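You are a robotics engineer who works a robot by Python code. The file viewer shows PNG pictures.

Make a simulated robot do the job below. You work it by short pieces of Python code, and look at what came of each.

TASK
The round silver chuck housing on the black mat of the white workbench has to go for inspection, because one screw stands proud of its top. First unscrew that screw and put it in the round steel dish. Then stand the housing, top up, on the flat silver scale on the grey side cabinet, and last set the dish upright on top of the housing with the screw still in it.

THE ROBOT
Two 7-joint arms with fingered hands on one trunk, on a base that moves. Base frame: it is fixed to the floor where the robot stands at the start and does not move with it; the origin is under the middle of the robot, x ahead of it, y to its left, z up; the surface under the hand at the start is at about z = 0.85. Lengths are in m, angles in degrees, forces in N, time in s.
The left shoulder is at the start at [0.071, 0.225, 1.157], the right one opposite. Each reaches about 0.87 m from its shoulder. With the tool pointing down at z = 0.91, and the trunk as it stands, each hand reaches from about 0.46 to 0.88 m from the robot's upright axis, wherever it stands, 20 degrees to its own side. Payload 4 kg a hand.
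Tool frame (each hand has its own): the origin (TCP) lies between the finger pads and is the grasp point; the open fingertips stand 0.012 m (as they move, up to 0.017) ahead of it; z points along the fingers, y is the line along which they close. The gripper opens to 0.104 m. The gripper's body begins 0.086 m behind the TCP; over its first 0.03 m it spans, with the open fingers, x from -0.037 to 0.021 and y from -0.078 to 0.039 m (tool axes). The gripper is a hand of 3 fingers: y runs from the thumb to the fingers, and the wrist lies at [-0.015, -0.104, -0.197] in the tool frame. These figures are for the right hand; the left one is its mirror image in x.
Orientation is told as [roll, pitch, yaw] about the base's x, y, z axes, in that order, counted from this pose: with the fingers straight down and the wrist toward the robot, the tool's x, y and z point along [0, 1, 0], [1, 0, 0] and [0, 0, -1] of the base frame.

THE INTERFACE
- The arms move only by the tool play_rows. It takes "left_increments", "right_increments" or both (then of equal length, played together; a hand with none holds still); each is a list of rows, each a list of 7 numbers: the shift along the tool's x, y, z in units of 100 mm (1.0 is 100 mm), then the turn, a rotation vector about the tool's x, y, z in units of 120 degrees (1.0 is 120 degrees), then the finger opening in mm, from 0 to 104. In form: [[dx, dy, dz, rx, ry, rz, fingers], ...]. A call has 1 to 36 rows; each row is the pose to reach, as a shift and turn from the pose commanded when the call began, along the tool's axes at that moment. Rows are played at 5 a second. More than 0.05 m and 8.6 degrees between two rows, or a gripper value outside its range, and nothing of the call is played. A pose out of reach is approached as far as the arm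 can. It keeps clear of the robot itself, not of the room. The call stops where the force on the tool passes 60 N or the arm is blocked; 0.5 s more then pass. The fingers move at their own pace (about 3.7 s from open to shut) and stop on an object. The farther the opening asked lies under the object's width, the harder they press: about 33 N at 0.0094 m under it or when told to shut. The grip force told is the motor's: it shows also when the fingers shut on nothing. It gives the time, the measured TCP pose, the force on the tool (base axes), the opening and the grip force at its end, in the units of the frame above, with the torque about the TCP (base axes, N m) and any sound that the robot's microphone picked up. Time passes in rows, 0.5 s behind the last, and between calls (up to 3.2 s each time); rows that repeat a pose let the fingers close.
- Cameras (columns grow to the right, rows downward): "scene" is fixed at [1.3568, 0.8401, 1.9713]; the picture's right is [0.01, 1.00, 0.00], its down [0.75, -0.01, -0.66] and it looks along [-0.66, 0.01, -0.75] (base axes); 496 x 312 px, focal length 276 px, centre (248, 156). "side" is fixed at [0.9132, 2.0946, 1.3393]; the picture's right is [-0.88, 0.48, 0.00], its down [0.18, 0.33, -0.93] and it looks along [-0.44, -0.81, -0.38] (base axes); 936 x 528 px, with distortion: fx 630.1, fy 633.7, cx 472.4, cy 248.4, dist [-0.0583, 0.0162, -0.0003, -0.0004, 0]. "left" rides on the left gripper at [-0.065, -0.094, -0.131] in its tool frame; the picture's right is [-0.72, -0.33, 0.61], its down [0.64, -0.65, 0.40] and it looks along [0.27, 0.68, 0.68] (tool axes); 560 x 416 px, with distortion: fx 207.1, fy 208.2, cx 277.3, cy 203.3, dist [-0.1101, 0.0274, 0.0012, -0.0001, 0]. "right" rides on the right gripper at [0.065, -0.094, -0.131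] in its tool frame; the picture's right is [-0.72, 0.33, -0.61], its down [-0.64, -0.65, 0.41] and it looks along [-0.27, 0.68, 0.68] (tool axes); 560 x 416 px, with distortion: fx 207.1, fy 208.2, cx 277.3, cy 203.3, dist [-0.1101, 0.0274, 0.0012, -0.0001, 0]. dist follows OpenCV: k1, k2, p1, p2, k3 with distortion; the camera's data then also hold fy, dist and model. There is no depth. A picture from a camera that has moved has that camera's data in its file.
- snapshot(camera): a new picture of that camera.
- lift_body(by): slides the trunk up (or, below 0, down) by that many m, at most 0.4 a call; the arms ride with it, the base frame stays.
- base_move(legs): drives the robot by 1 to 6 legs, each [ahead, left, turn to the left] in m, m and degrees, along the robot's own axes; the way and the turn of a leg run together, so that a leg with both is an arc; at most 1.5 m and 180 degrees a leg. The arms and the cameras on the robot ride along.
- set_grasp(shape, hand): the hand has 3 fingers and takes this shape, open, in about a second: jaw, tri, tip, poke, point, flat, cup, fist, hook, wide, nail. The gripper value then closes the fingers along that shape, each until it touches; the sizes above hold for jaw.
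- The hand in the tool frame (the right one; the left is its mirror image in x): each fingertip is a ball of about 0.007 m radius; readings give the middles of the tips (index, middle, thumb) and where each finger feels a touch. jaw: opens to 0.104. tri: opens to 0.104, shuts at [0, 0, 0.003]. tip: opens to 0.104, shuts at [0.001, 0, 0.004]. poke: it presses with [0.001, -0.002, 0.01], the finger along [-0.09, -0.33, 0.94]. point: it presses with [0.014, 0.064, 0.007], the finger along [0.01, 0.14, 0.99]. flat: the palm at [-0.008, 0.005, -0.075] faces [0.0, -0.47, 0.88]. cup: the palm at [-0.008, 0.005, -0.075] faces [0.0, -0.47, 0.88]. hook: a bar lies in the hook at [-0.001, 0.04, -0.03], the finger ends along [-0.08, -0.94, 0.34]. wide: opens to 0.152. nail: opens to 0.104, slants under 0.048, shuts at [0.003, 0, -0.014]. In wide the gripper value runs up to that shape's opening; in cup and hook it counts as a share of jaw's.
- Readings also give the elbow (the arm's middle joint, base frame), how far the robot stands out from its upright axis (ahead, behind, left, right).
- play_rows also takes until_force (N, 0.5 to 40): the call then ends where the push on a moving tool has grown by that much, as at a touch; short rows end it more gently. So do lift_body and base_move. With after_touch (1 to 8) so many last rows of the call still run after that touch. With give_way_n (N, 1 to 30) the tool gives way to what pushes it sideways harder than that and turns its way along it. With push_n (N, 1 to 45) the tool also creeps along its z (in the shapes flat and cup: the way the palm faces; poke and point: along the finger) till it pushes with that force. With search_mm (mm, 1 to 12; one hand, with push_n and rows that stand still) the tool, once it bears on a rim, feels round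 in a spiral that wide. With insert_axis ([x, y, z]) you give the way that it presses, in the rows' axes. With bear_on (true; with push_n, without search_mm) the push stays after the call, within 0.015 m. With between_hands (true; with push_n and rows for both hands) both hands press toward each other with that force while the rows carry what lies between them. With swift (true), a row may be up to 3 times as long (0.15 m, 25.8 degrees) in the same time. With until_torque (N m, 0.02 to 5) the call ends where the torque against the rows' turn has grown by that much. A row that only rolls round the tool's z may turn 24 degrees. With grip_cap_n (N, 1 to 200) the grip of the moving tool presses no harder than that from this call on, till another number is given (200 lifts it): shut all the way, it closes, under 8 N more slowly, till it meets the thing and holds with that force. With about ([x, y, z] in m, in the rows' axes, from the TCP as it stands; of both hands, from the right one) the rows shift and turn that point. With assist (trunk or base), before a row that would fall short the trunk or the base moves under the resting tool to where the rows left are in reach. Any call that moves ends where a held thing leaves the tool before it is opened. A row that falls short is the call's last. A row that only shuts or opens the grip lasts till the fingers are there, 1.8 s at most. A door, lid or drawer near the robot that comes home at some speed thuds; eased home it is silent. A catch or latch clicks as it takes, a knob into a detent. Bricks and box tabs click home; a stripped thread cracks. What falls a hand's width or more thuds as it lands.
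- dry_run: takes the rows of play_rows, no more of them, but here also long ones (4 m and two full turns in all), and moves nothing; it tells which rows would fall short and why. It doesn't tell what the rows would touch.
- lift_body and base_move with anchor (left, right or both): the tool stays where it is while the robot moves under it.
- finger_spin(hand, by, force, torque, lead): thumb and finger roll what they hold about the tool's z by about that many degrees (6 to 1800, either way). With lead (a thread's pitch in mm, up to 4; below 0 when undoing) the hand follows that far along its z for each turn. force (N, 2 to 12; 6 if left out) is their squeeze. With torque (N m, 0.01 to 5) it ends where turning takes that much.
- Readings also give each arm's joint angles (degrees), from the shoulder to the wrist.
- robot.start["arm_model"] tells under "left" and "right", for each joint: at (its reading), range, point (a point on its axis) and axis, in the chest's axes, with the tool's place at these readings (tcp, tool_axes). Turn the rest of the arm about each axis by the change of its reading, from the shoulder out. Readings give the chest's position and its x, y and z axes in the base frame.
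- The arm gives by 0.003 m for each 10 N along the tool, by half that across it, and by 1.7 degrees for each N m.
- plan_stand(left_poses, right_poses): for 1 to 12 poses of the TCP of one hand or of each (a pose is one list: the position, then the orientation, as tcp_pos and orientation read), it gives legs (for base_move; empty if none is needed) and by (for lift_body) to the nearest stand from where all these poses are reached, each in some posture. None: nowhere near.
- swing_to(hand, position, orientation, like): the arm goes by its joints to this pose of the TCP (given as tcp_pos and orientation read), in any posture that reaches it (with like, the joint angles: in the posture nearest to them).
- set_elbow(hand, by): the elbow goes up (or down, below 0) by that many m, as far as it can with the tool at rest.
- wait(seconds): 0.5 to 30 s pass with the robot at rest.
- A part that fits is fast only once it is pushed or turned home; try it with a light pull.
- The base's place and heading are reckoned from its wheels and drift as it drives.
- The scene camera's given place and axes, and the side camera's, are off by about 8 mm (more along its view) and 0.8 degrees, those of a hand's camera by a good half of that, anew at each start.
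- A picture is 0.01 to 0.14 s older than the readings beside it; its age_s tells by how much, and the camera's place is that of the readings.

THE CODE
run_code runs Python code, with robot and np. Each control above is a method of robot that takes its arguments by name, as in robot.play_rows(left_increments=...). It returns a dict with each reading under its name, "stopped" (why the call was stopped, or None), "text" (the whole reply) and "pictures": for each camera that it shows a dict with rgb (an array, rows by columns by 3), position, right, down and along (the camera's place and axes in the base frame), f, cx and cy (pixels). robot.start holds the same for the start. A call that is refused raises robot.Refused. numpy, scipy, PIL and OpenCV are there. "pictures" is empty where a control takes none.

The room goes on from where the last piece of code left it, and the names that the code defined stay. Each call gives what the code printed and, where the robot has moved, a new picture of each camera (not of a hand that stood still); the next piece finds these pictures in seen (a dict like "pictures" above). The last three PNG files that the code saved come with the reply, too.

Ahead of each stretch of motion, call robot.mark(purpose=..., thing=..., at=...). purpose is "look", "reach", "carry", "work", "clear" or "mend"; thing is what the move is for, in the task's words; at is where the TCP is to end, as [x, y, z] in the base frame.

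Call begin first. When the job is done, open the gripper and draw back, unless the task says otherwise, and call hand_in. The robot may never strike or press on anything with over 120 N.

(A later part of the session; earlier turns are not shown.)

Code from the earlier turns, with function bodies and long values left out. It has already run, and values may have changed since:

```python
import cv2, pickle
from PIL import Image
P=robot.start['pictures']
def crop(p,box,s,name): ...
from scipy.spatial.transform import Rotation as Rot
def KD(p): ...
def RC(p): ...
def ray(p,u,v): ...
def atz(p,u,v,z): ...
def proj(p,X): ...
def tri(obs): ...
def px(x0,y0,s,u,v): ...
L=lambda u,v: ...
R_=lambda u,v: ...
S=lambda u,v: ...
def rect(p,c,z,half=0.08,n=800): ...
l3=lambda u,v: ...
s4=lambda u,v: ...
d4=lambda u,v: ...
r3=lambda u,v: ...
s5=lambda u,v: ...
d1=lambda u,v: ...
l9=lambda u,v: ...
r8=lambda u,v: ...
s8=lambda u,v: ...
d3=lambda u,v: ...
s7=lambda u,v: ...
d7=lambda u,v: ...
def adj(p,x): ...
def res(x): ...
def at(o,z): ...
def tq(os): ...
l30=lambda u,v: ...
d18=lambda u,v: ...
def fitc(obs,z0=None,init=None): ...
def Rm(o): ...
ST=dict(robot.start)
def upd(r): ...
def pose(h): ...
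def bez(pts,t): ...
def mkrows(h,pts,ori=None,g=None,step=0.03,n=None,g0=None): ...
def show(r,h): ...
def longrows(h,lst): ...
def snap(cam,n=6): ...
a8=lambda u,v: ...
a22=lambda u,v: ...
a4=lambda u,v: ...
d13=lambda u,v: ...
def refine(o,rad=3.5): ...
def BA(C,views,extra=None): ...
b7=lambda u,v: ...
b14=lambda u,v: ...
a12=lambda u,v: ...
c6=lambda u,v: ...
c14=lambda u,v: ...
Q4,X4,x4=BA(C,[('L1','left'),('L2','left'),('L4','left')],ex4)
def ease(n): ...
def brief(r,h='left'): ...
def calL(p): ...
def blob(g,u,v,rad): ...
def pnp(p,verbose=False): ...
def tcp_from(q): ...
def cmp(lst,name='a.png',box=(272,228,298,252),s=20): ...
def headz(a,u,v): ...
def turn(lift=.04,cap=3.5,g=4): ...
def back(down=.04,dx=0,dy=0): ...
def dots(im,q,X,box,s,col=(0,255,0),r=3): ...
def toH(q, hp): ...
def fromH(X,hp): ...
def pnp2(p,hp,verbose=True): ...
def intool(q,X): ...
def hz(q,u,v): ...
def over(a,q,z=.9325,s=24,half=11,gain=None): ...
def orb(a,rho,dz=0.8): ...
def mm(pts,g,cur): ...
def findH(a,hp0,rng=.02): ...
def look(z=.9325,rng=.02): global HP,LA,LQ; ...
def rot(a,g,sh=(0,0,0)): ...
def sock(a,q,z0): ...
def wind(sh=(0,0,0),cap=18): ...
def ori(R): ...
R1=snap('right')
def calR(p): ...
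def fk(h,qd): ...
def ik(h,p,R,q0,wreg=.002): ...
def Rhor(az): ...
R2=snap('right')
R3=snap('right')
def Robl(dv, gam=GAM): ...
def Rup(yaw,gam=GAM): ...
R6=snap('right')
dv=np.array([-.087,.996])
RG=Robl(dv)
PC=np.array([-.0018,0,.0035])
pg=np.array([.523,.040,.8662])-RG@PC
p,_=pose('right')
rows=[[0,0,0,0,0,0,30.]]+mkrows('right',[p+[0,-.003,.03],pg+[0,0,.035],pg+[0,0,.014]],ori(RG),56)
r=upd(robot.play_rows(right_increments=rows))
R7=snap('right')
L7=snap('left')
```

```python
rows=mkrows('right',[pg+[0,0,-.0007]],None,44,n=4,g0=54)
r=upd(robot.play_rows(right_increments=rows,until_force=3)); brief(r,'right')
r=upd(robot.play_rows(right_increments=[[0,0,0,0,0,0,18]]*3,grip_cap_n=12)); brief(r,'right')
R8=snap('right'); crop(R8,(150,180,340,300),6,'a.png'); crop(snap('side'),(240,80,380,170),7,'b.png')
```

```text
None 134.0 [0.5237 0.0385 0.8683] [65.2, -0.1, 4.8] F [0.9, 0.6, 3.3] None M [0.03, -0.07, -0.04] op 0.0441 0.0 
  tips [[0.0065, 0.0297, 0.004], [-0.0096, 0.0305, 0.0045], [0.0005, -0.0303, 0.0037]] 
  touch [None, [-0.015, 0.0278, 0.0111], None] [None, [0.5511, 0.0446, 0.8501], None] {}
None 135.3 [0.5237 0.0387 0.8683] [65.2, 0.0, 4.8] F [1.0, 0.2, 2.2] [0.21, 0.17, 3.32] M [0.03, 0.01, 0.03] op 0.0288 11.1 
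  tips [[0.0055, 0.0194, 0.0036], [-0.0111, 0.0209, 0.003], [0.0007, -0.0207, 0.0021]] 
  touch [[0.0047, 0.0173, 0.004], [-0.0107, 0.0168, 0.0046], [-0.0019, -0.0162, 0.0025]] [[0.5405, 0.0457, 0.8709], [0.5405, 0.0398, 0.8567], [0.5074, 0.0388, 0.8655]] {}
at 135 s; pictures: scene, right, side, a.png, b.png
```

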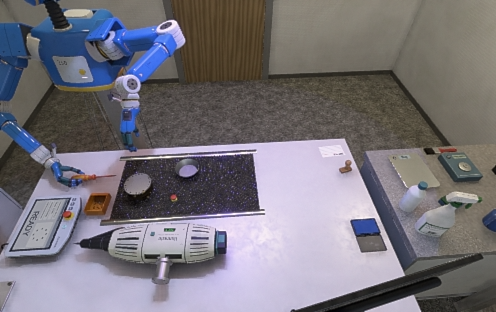

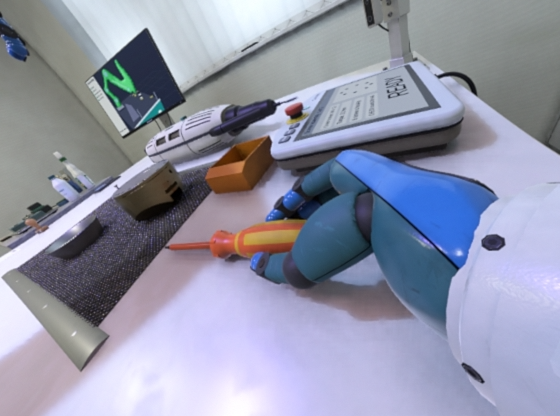

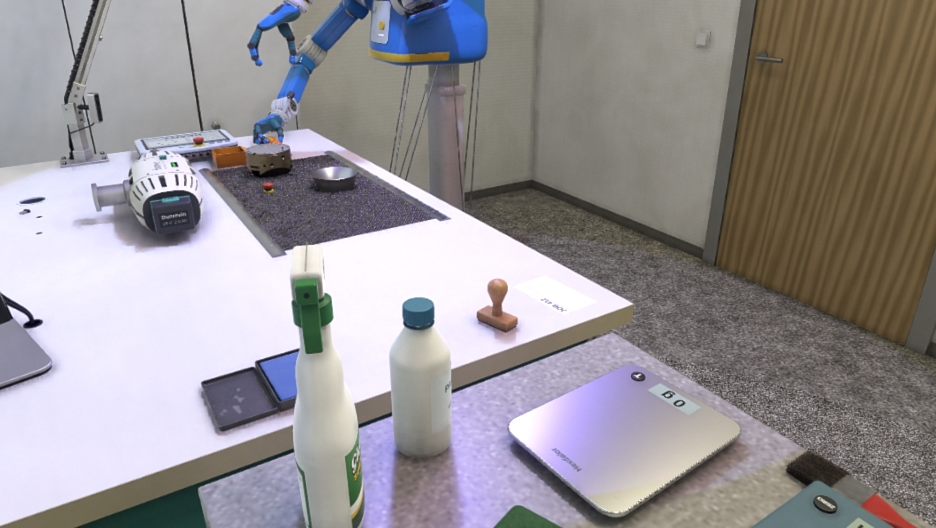

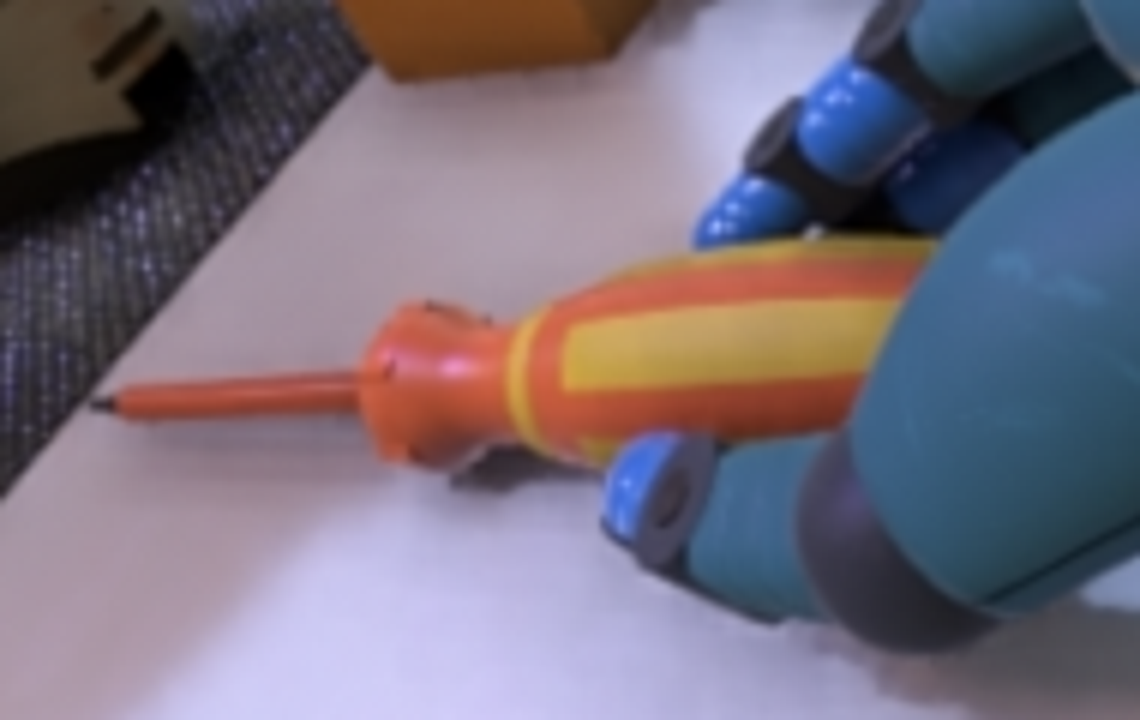

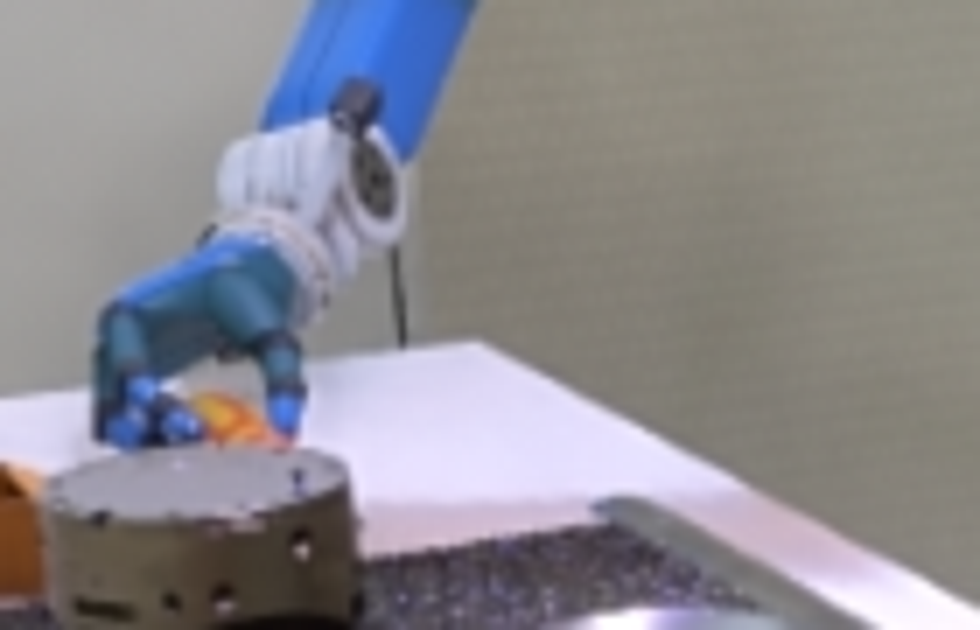

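```python
robot.mark(purpose='carry',thing='screwdriver for the screw',at=[0.569,0.396,1.10])
p,_=pose('right')
r=upd(robot.play_rows(right_increments=mkrows('right',[p+[0,0,.025]],None,18,n=6))); brief(r,'right')
R9=snap('right'); crop(R9,(150,180,340,300),6,'a.png')
```

```text
None 136.8 [0.523  0.0385 0.8915] [65.0, 0.1, 4.8] F [0.5, -0.4, -0.6] None M [0.0, 0.0, -0.01] op 0.0278 12.3 
  tips [[0.0064, 0.0198, 0.0035], [-0.0109, 0.0212, 0.0042], [0.0002, -0.0201, 0.002]] 
  touch [[0.0032, 0.0149, 0.0039], [-0.0093, 0.0163, 0.0027], [-0.0022, -0.0153, 0.0023]] [[0.5374, 0.0446, 0.8927], [0.5394, 0.0384, 0.8819], [0.5077, 0.0384, 0.8886]] {}
at 137 s; pictures: scene, right, side, a.png
```

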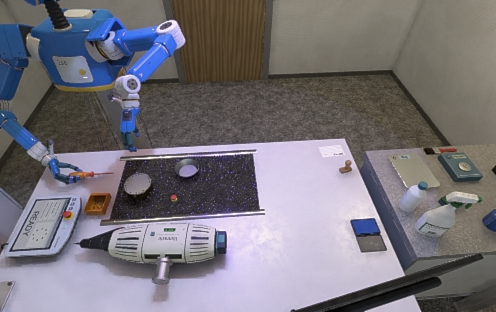

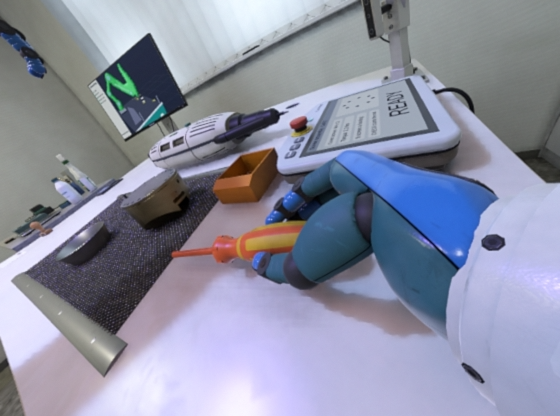

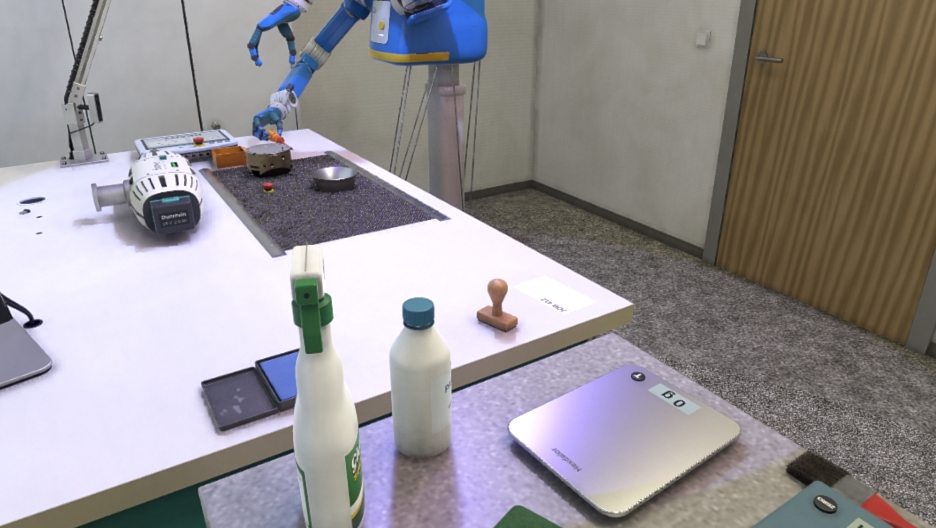

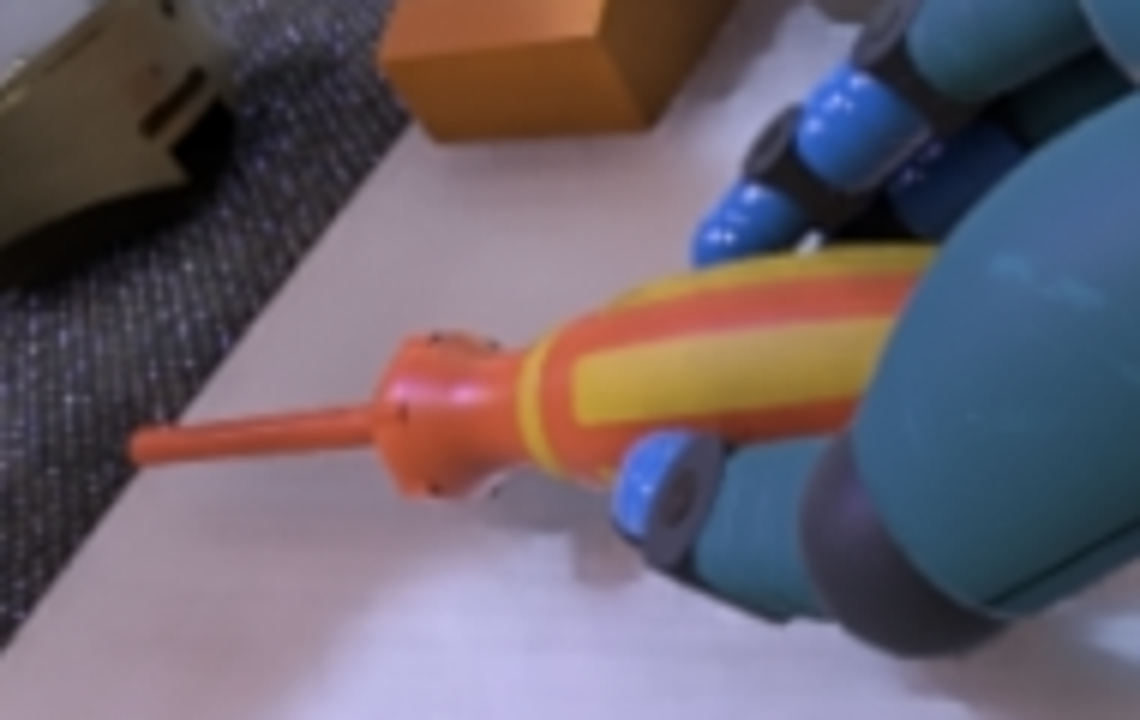

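```python
R10=snap('right',2); crop(R10,(150,180,340,300),6,'a.png')
print(robot.dry_run(right_increments=[[0,0,0,0,0,0,18]])['text'])
```

```text
every row is in reach
right fingertips at the last pose, as now bent (base frame): [[0.542, 0.046, 0.896], [0.545, 0.039, 0.881], [0.503, 0.038, 0.891]]
at 137 s; pictures: scene, side, a.png
```

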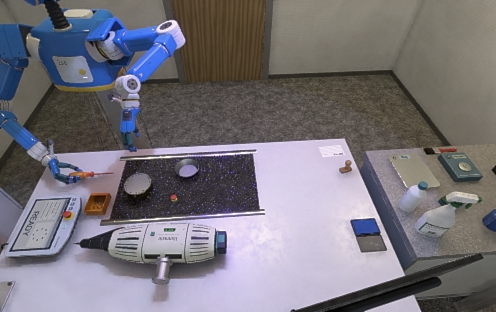

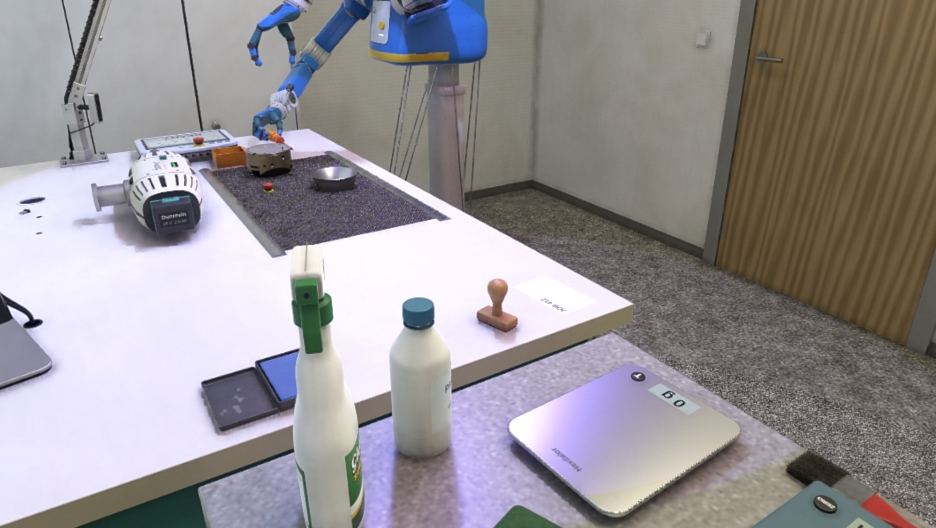

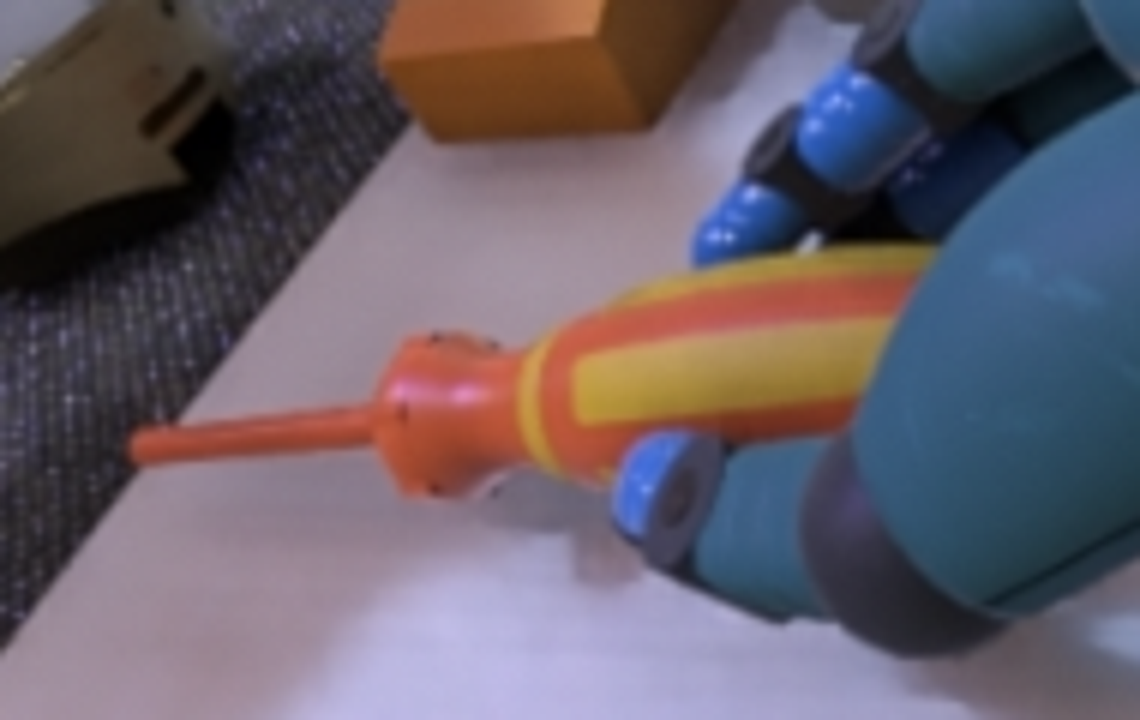

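```python
r=upd(robot.wait(seconds=2)); brief(r,'right')
R11=snap('right'); crop(R11,(150,180,340,300),6,'a.png')
d=np.abs(R11['rgb'].astype(int)-R9['rgb']).clip(0,60)*4; crop(d.astype(np.uint8),(150,180,340,300),4,'b.png')
```

```text
None 138.8 [0.5229 0.0386 0.8916] [65.1, 0.1, 4.8] F [0.4, 0.9, -0.6] [0.13, -0.02, -0.83] M [-0.02, 0.0, -0.01] op 0.0268 12.4 
  tips [[0.0079, 0.0178, 0.0045], [-0.0131, 0.02, 0.0035], [0.0002, -0.0201, 0.002]] 
  touch [[0.0037, 0.0143, 0.0039], [-0.01, 0.0167, 0.003], [-0.0021, -0.0147, 0.0029]] [[0.5367, 0.0449, 0.8933], [0.5396, 0.0385, 0.8812], [0.5081, 0.0391, 0.8885]] {}
at 139 s; pictures: scene, side, a.png, b.png
```

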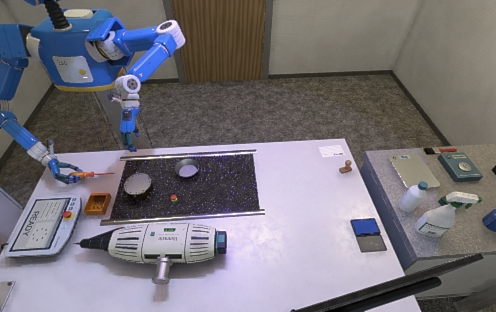

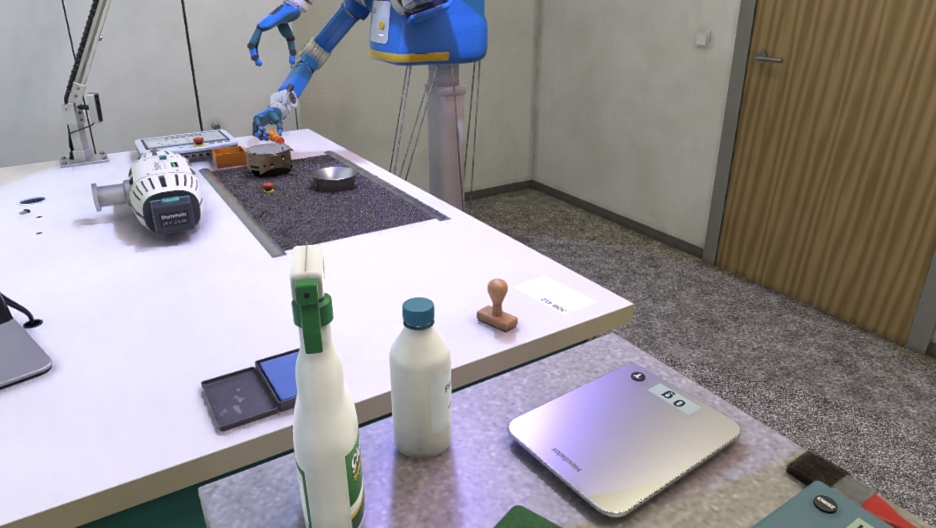

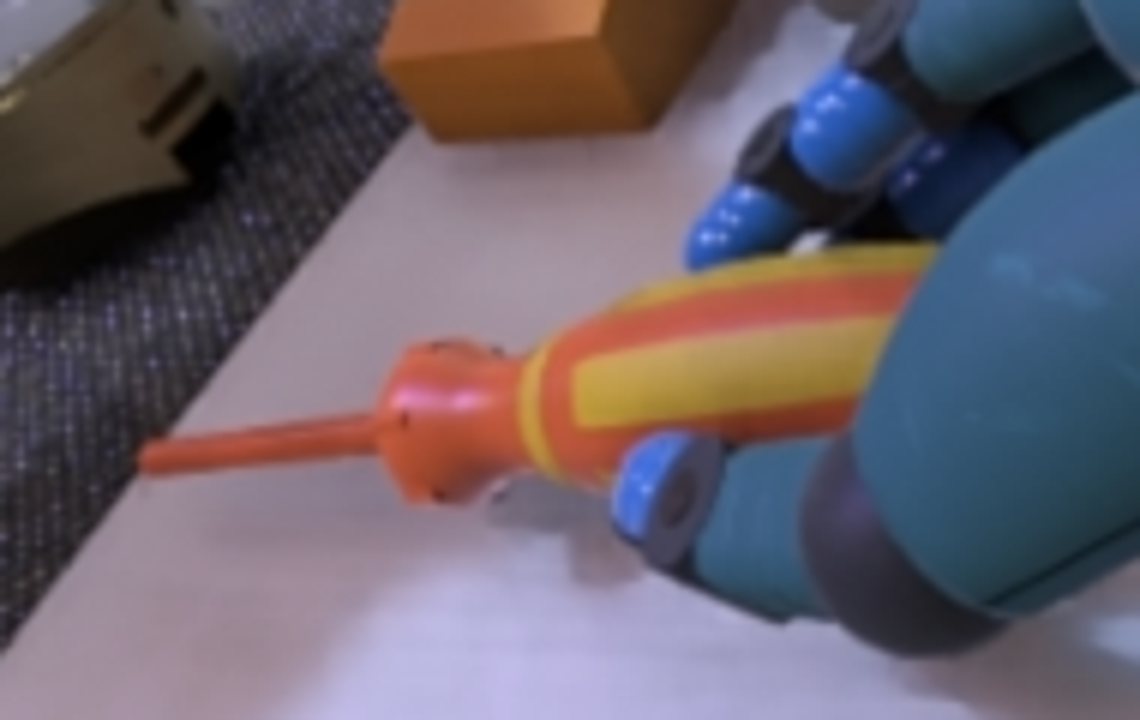

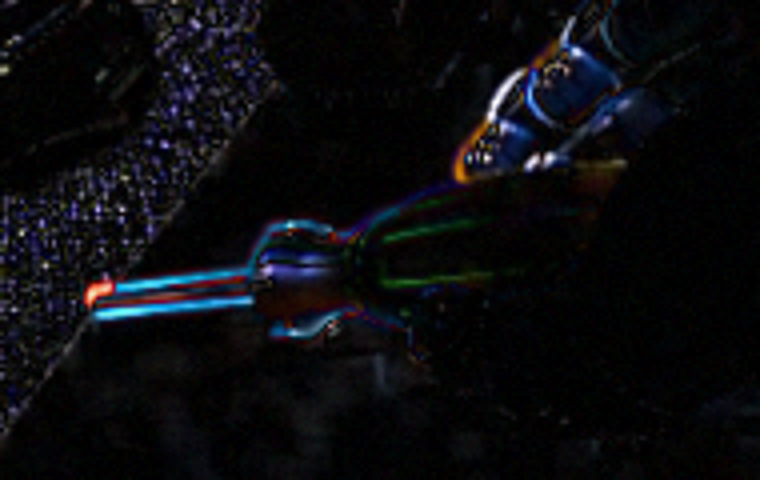

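```python
p,Ra=pose('right'); n=18; Rb=Rup(0,19); rv=Rot.from_matrix(Ra.T@Rb).as_rotvec()
tipT=np.array([-.004,0,.003])+.162*np.array([np.sin(np.radians(19)),0,np.cos(np.radians(19))])
t0=p+Ra@tipT; t1=np.array([.555,.03,.905]); print(t0)
rR=[]
for i in range(1,n+1):
    t=i/n; e=3*t*t-2*t**3; R=Ra@Rot.from_rotvec(rv*e).as_matrix()
    tz=t0[2]+(t1[2]-t0[2])*e; pe=t1-Rb@tipT; pp=p+(pe-p)*e; pp[2]=tz-(R@tipT)[2]
    rR.append([*map(float,Ra.T@(pp-p)*10),*map(float,np.degrees(rv)*e/120),18.])
rL=mkrows('left',[(.555,.49,1.08),(.55,.50,.955)],(0,-25,-20),50,n=n)
print(robot.dry_run(left_increments=rL,right_increments=rR)['text'])
r=upd(robot.play_rows(left_increments=rL,right_increments=rR)); brief(r,'right'); brief(r,'left'); print(r['right_joint angles'],r['left_joint angles'])
R12=snap('right'); crop(R12,(150,180,340,300),6,'a.png'); crop(snap('side'),(200,0,380,190),5,'b.png')
```

```text
[0.5093 0.2002 0.8701]
every row is in reach
left fingertips at the last pose, as now bent (base frame): [[0.587, 0.481, 0.969], [0.592, 0.497, 0.969], [0.516, 0.513, 0.934]]
right fingertips at the last pose, as now bent (base frame): [[0.573, 0.04, 1.063], [0.575, 0.022, 1.07], [0.535, 0.034, 1.067]]
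None 142.9 [0.5541 0.0353 1.0692] [-19.1, 0.0, 0.2] F [0.5, 0.5, -1.5] None M [-0.04, 0.01, -0.01] op 0.0261 12.3 
  tips [[0.0049, 0.0185, 0.004], [-0.0106, 0.0197, 0.0043], [-0.0014, -0.0199, 0.0021]] 
  touch [[0.0026, 0.0135, 0.0043], [-0.0086, 0.0162, 0.0024], [-0.0032, -0.0155, 0.0036]] [[0.5676, 0.0364, 1.0643], [0.5703, 0.0264, 1.0697], [0.5386, 0.031, 1.0668]] {}
None 142.9 [0.551  0.5009 0.9549] [0.3, -24.9, -20.3] F [-0.2, 0.0, 0.8] None M [-0.01, 0.02, 0.01] op 0.0492 0.0 
  tips [[-0.0053, 0.0319, 0.004], [0.0105, 0.0322, 0.0041], [-0.0006, -0.032, 0.0033]] 
  touch None  {}
[63.7, 15.3, -57.7, 95.9, 22.1, -111.8, 62.0] [-2.4, 73.2, -16.5, 83.0, 139.3, -22.2, -74.4]
at 143 s; pictures: scene, right, left, side, a.png, b.png
```

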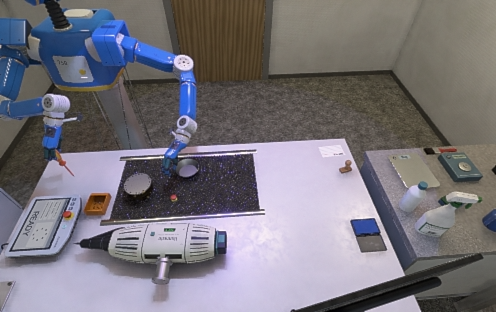

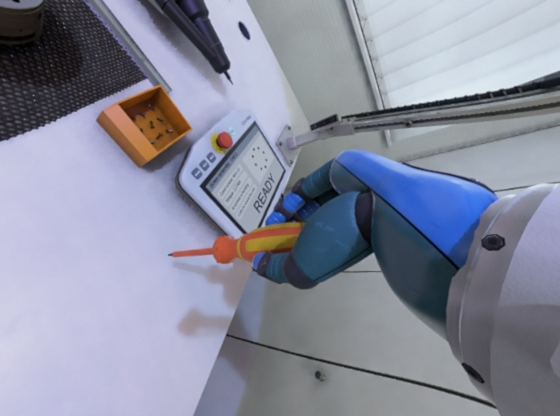

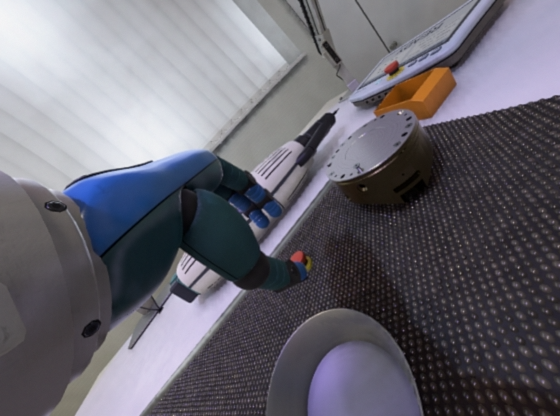

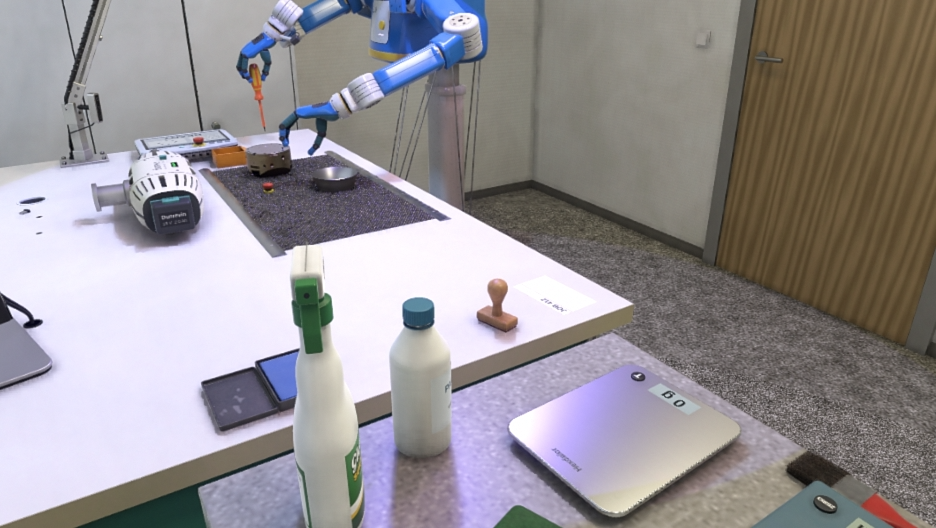

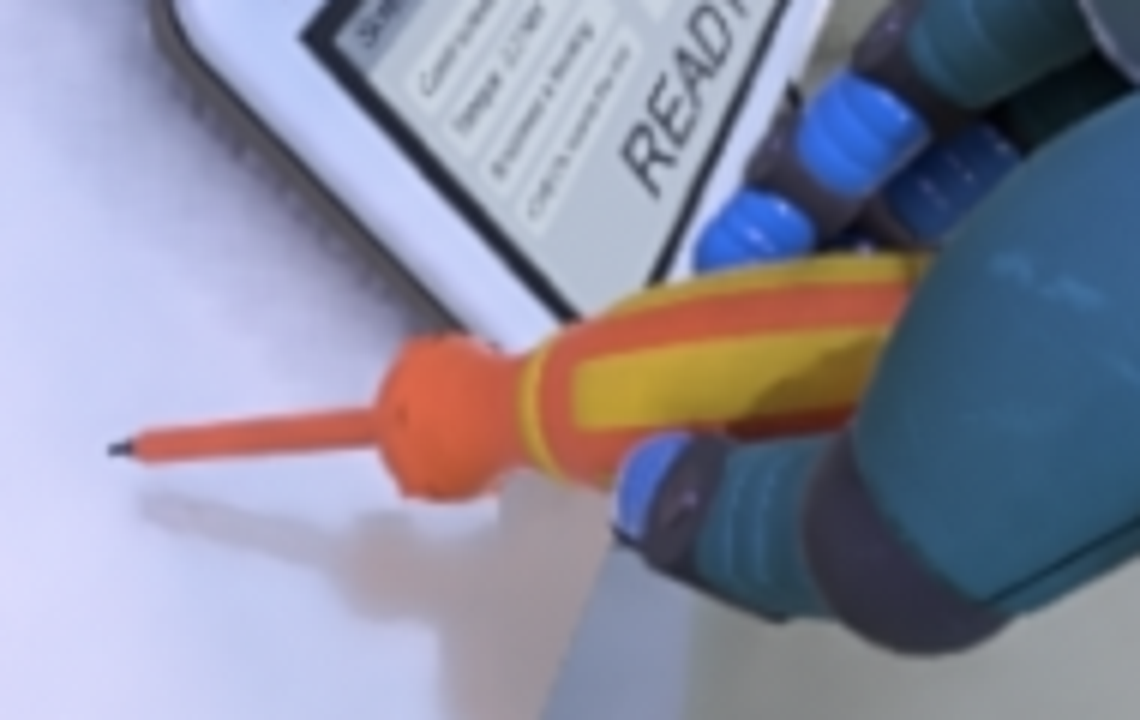

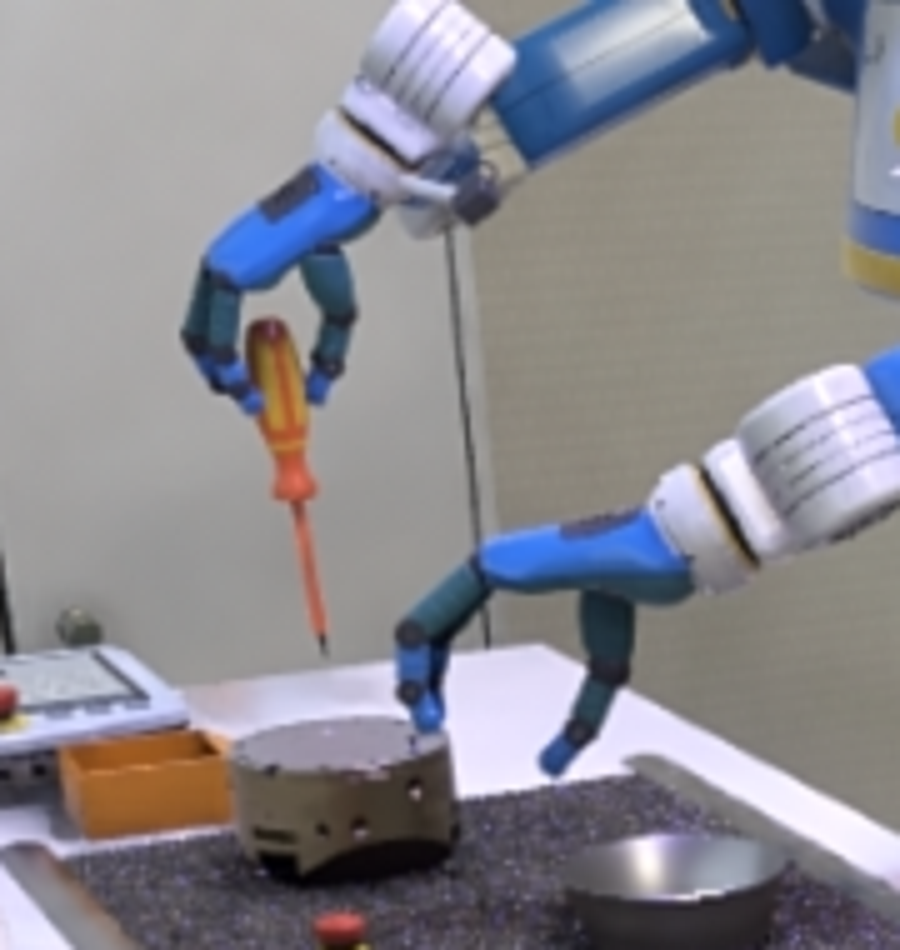

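```python
qR=calR(R12); p,Rt=pose('right')
TcR=np.mean([RC(calR(a))@(np.array(t)-calR(a)['position']) for a,t in[(P['right'],robot.start['right_tcp_pos']),(R1,[.5043,.0245,.9158]),(R2,[.4888,.0212,.8675]),(R3,[.4887,.0205,1.0172]),(R6,[.5844,.0778,.9182]),(R8,[.5237,.0386,.8683]),(R9,[.523,.0385,.8915]),(R12,p)]],0)
RctR=RC(calR(P['right']))@Rm(robot.start['right_orientation'])
QT={'position':-RctR.T@TcR,'right':RctR[0],'down':RctR[1],'along':RctR[2],**{k:R12[k] for k in('f','fy','cx','cy','dist')}}  # right camera in tool frame
print(QT['position'])
T,e=tri([(qR,*px(150,180,6,110,451)),(Q4['side'],*px(200,0,5,326,658))]); print(T,e,Rt.T@(T-p))
Cc,e=tri([(qR,*px(150,180,6,437,417)),(Q4['side'],*px(200,0,5,294,490))]); print(Cc,e,Rt.T@(Cc-p),np.linalg.norm(T-Cc))
for nm,uv in(('R8',(700,352)),('R9',(705,372)),('R11',(706,376)),('R12',(706,380))):
    o,d=ray(QT,*px(150,180,6,*uv)); print(nm,o+d*(-o[1])/d[1])
for by,h in[(.36,.2),(.42,.2),(.42,.25),(.48,.2)]:
    out=[]
    for rng_ in(range(20,220,20),range(0,-140,-20)):
        q=np.array(ST['right_joint angles'])
        for yaw in rng_:
            q,e,mg=ik('right',np.array([.567,.396-by,1.097-1.157-h]),Rup(yaw,20),q); out.append((yaw,round(mg) if e<.01 else -1))
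    print(by,h,sorted(out))
```

```text
[ 0.0641 -0.0946 -0.1308]
[0.5464 0.0319 0.9015] [0.0002, 0.0002] [ 0.0517 -0.0077  0.1595]
[0.5524 0.0321 1.0072] [0.0012, 0.0012] [ 0.0173 -0.0017  0.0596] 0.1058485673874466
R8 [0.0057 0.     0.0029]
R9 [0.0024 0.     0.0059]
R11 [0.0017 0.     0.0065]
R12 [0.0011 0.     0.0072]
0.36 0.2 [(-120, -1), (-100, -1), (-80, 3), (-60, 13), (-40, 22), (-20, 29), (0, 18), (20, 25), (40, 40), (60, 39), (80, 42), (100, 49), (120, 49), (140, 37), (160, 25), (180, 12), (200, -1)]
0.42 0.2 [(-120, 0), (-100, 3), (-80, 11), (-60, 18), (-40, 25), (-20, 30), (0, 16), (20, 23), (40, 33), (60, 34), (80, 38), (100, 46), (120, 47), (140, 35), (160, 24), (180, 12), (200, 2)]
0.42 0.25 [(-120, -1), (-100, 3), (-80, 12), (-60, 19), (-40, 25), (-20, 28), (0, 20), (20, 34), (40, 36), (60, 37), (80, 41), (100, 49), (120, 49), (140, 37), (160, 25), (180, 14), (200, -1)]
0.48 0.2 [(-120, 4), (-100, 9), (-80, 15), (-60, 21), (-40, 26), (-20, 23), (0, 15), (20, 26), (40, 29), (60, 30), (80, 35), (100, 44), (120, 45), (140, 33), (160, 22), (180, 12), (200, 2)]
at 143 s; pictures: none, as the robot has not moved
```

```python
p,Rt=pose('right')
r=upd(robot.play_rows(right_increments=mkrows('right',[p+[.008,-.005,.004]],None,18,n=2),grip_cap_n=8))
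r=upd(robot.lift_body(by=0.055,anchor='left')); brief(r,'right'); print(r['left_tcp_pos'])
R13=snap('right'); crop(R13,(150,180,340,300),6,'a.png')
def drift(a,b):
    out=[]
    for box in[(244,233,285,250),(212,236,232,262)]:
        g=[cv2.resize(x['rgb'][box[1]:box[3],box[0]:box[2]].astype(np.float32),None,fx=4,fy=4,interpolation=cv2.INTER_CUBIC) for x in(a,b)]
        out.append(g)
    d=np.abs(a['rgb'].astype(int)-b['rgb']).clip(0,60)*4; crop(d.astype(np.uint8),(150,180,340,300),4,'b.png')
drift(R12,R13)
```

```text
None 145.2 [0.563  0.029  1.1271] [-19.1, 0.0, 0.2] F [-0.8, -0.6, -0.8] None M [0.01, 0.02, 0.0] op 0.0259 7.6 
  tips [[0.0059, 0.0179, 0.0043], [-0.01, 0.0207, 0.0036], [-0.0007, -0.0216, 0.003]] 
  touch [[0.0032, 0.0142, 0.0045], [-0.0072, 0.0161, 0.0035], [-0.0032, -0.0154, 0.0029]] [[0.5772, 0.0306, 1.1218], [0.5791, 0.0211, 1.1261], [0.5476, 0.025, 1.1254]] {}
[0.5513, 0.5007, 0.9544]
at 145 s; pictures: scene, right, side, a.png, b.png
```

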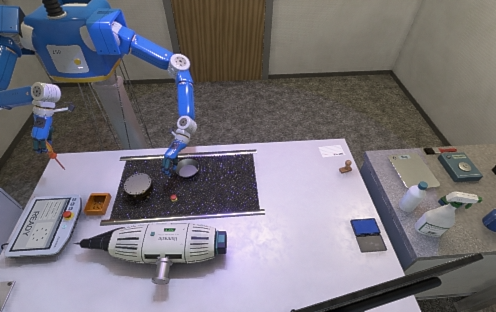

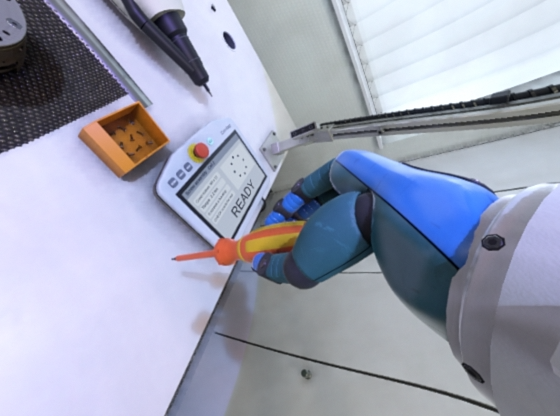

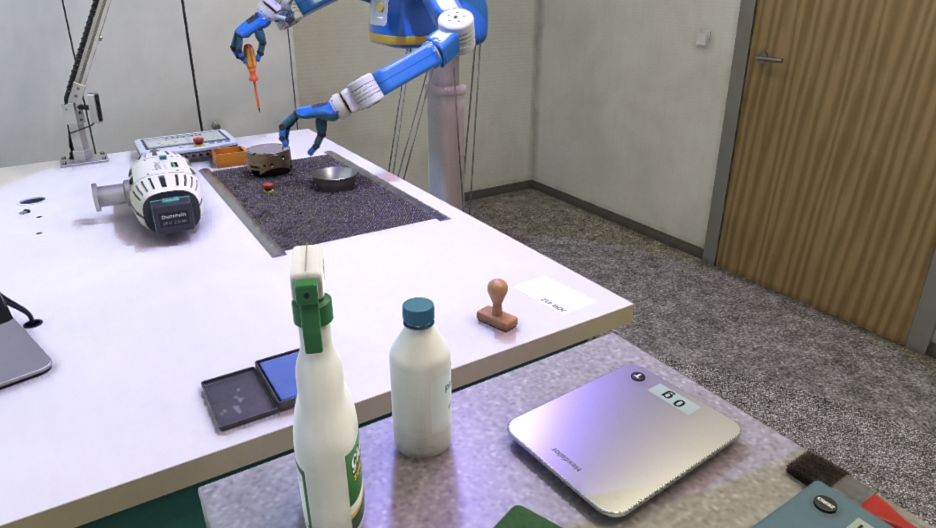

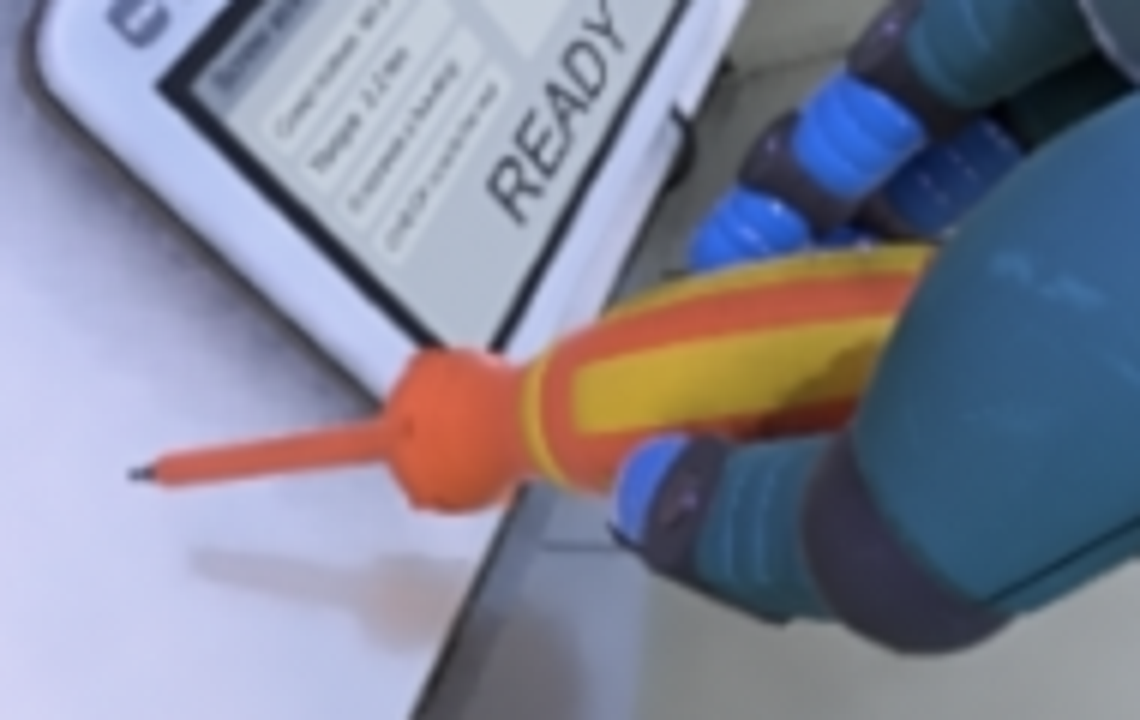

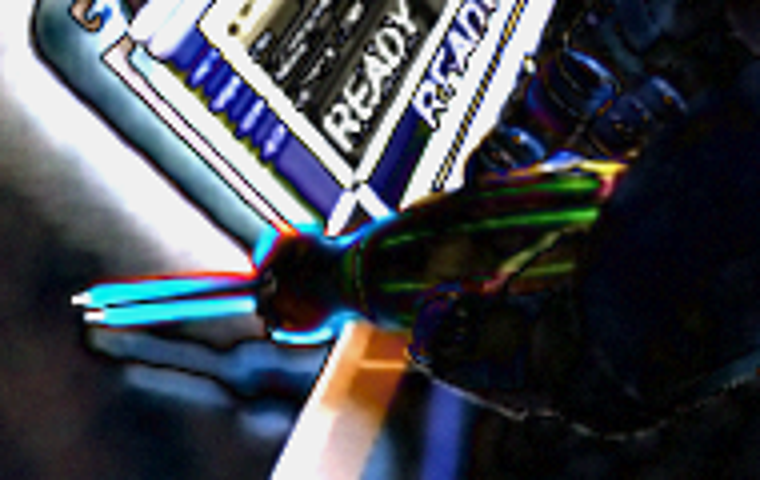

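```python
r=upd(robot.base_move(legs=[[-0.015,0.385,0]],anchor='left')); brief(r,'right'); print(r['left_tcp_pos'],r['robot x, y, heading'],r['left_joint angles'],r['left_elbow'])
R14=snap('right'); crop(R14,(130,180,320,300),6,'a.png')
L14=snap('left'); crop(L14,(240,60,440,220),6,'b.png'); crop(snap('side'),(230,20,360,190),5,'c.png')
```

```text
None 153.5 [0.5473 0.415  1.1279] [-19.0, -0.1, 0.4] F [0.3, 0.3, -0.9] None M [0.02, -0.03, 0.0] op 0.0248 8.2 
  tips [[0.0059, 0.0179, 0.0043], [-0.011, 0.021, 0.004], [0.0, -0.0215, 0.0027]] 
  touch [[0.0023, 0.0141, 0.0054], [-0.0089, 0.0151, 0.0027], [-0.0025, -0.0153, 0.0034]] [[0.5614, 0.4155, 1.1221], [0.5625, 0.4058, 1.1283], [0.532, 0.4114, 1.1255]] {}
[0.55, 0.5011, 0.9536] [-0.0148, 0.387, 0.0] [40.7, 54.6, -77.6, 108.3, 162.4, 42.9, -87.4] [0.2492, 0.8325, 1.228]
at 153 s; pictures: scene, right, side, a.png, b.png, c.png
```

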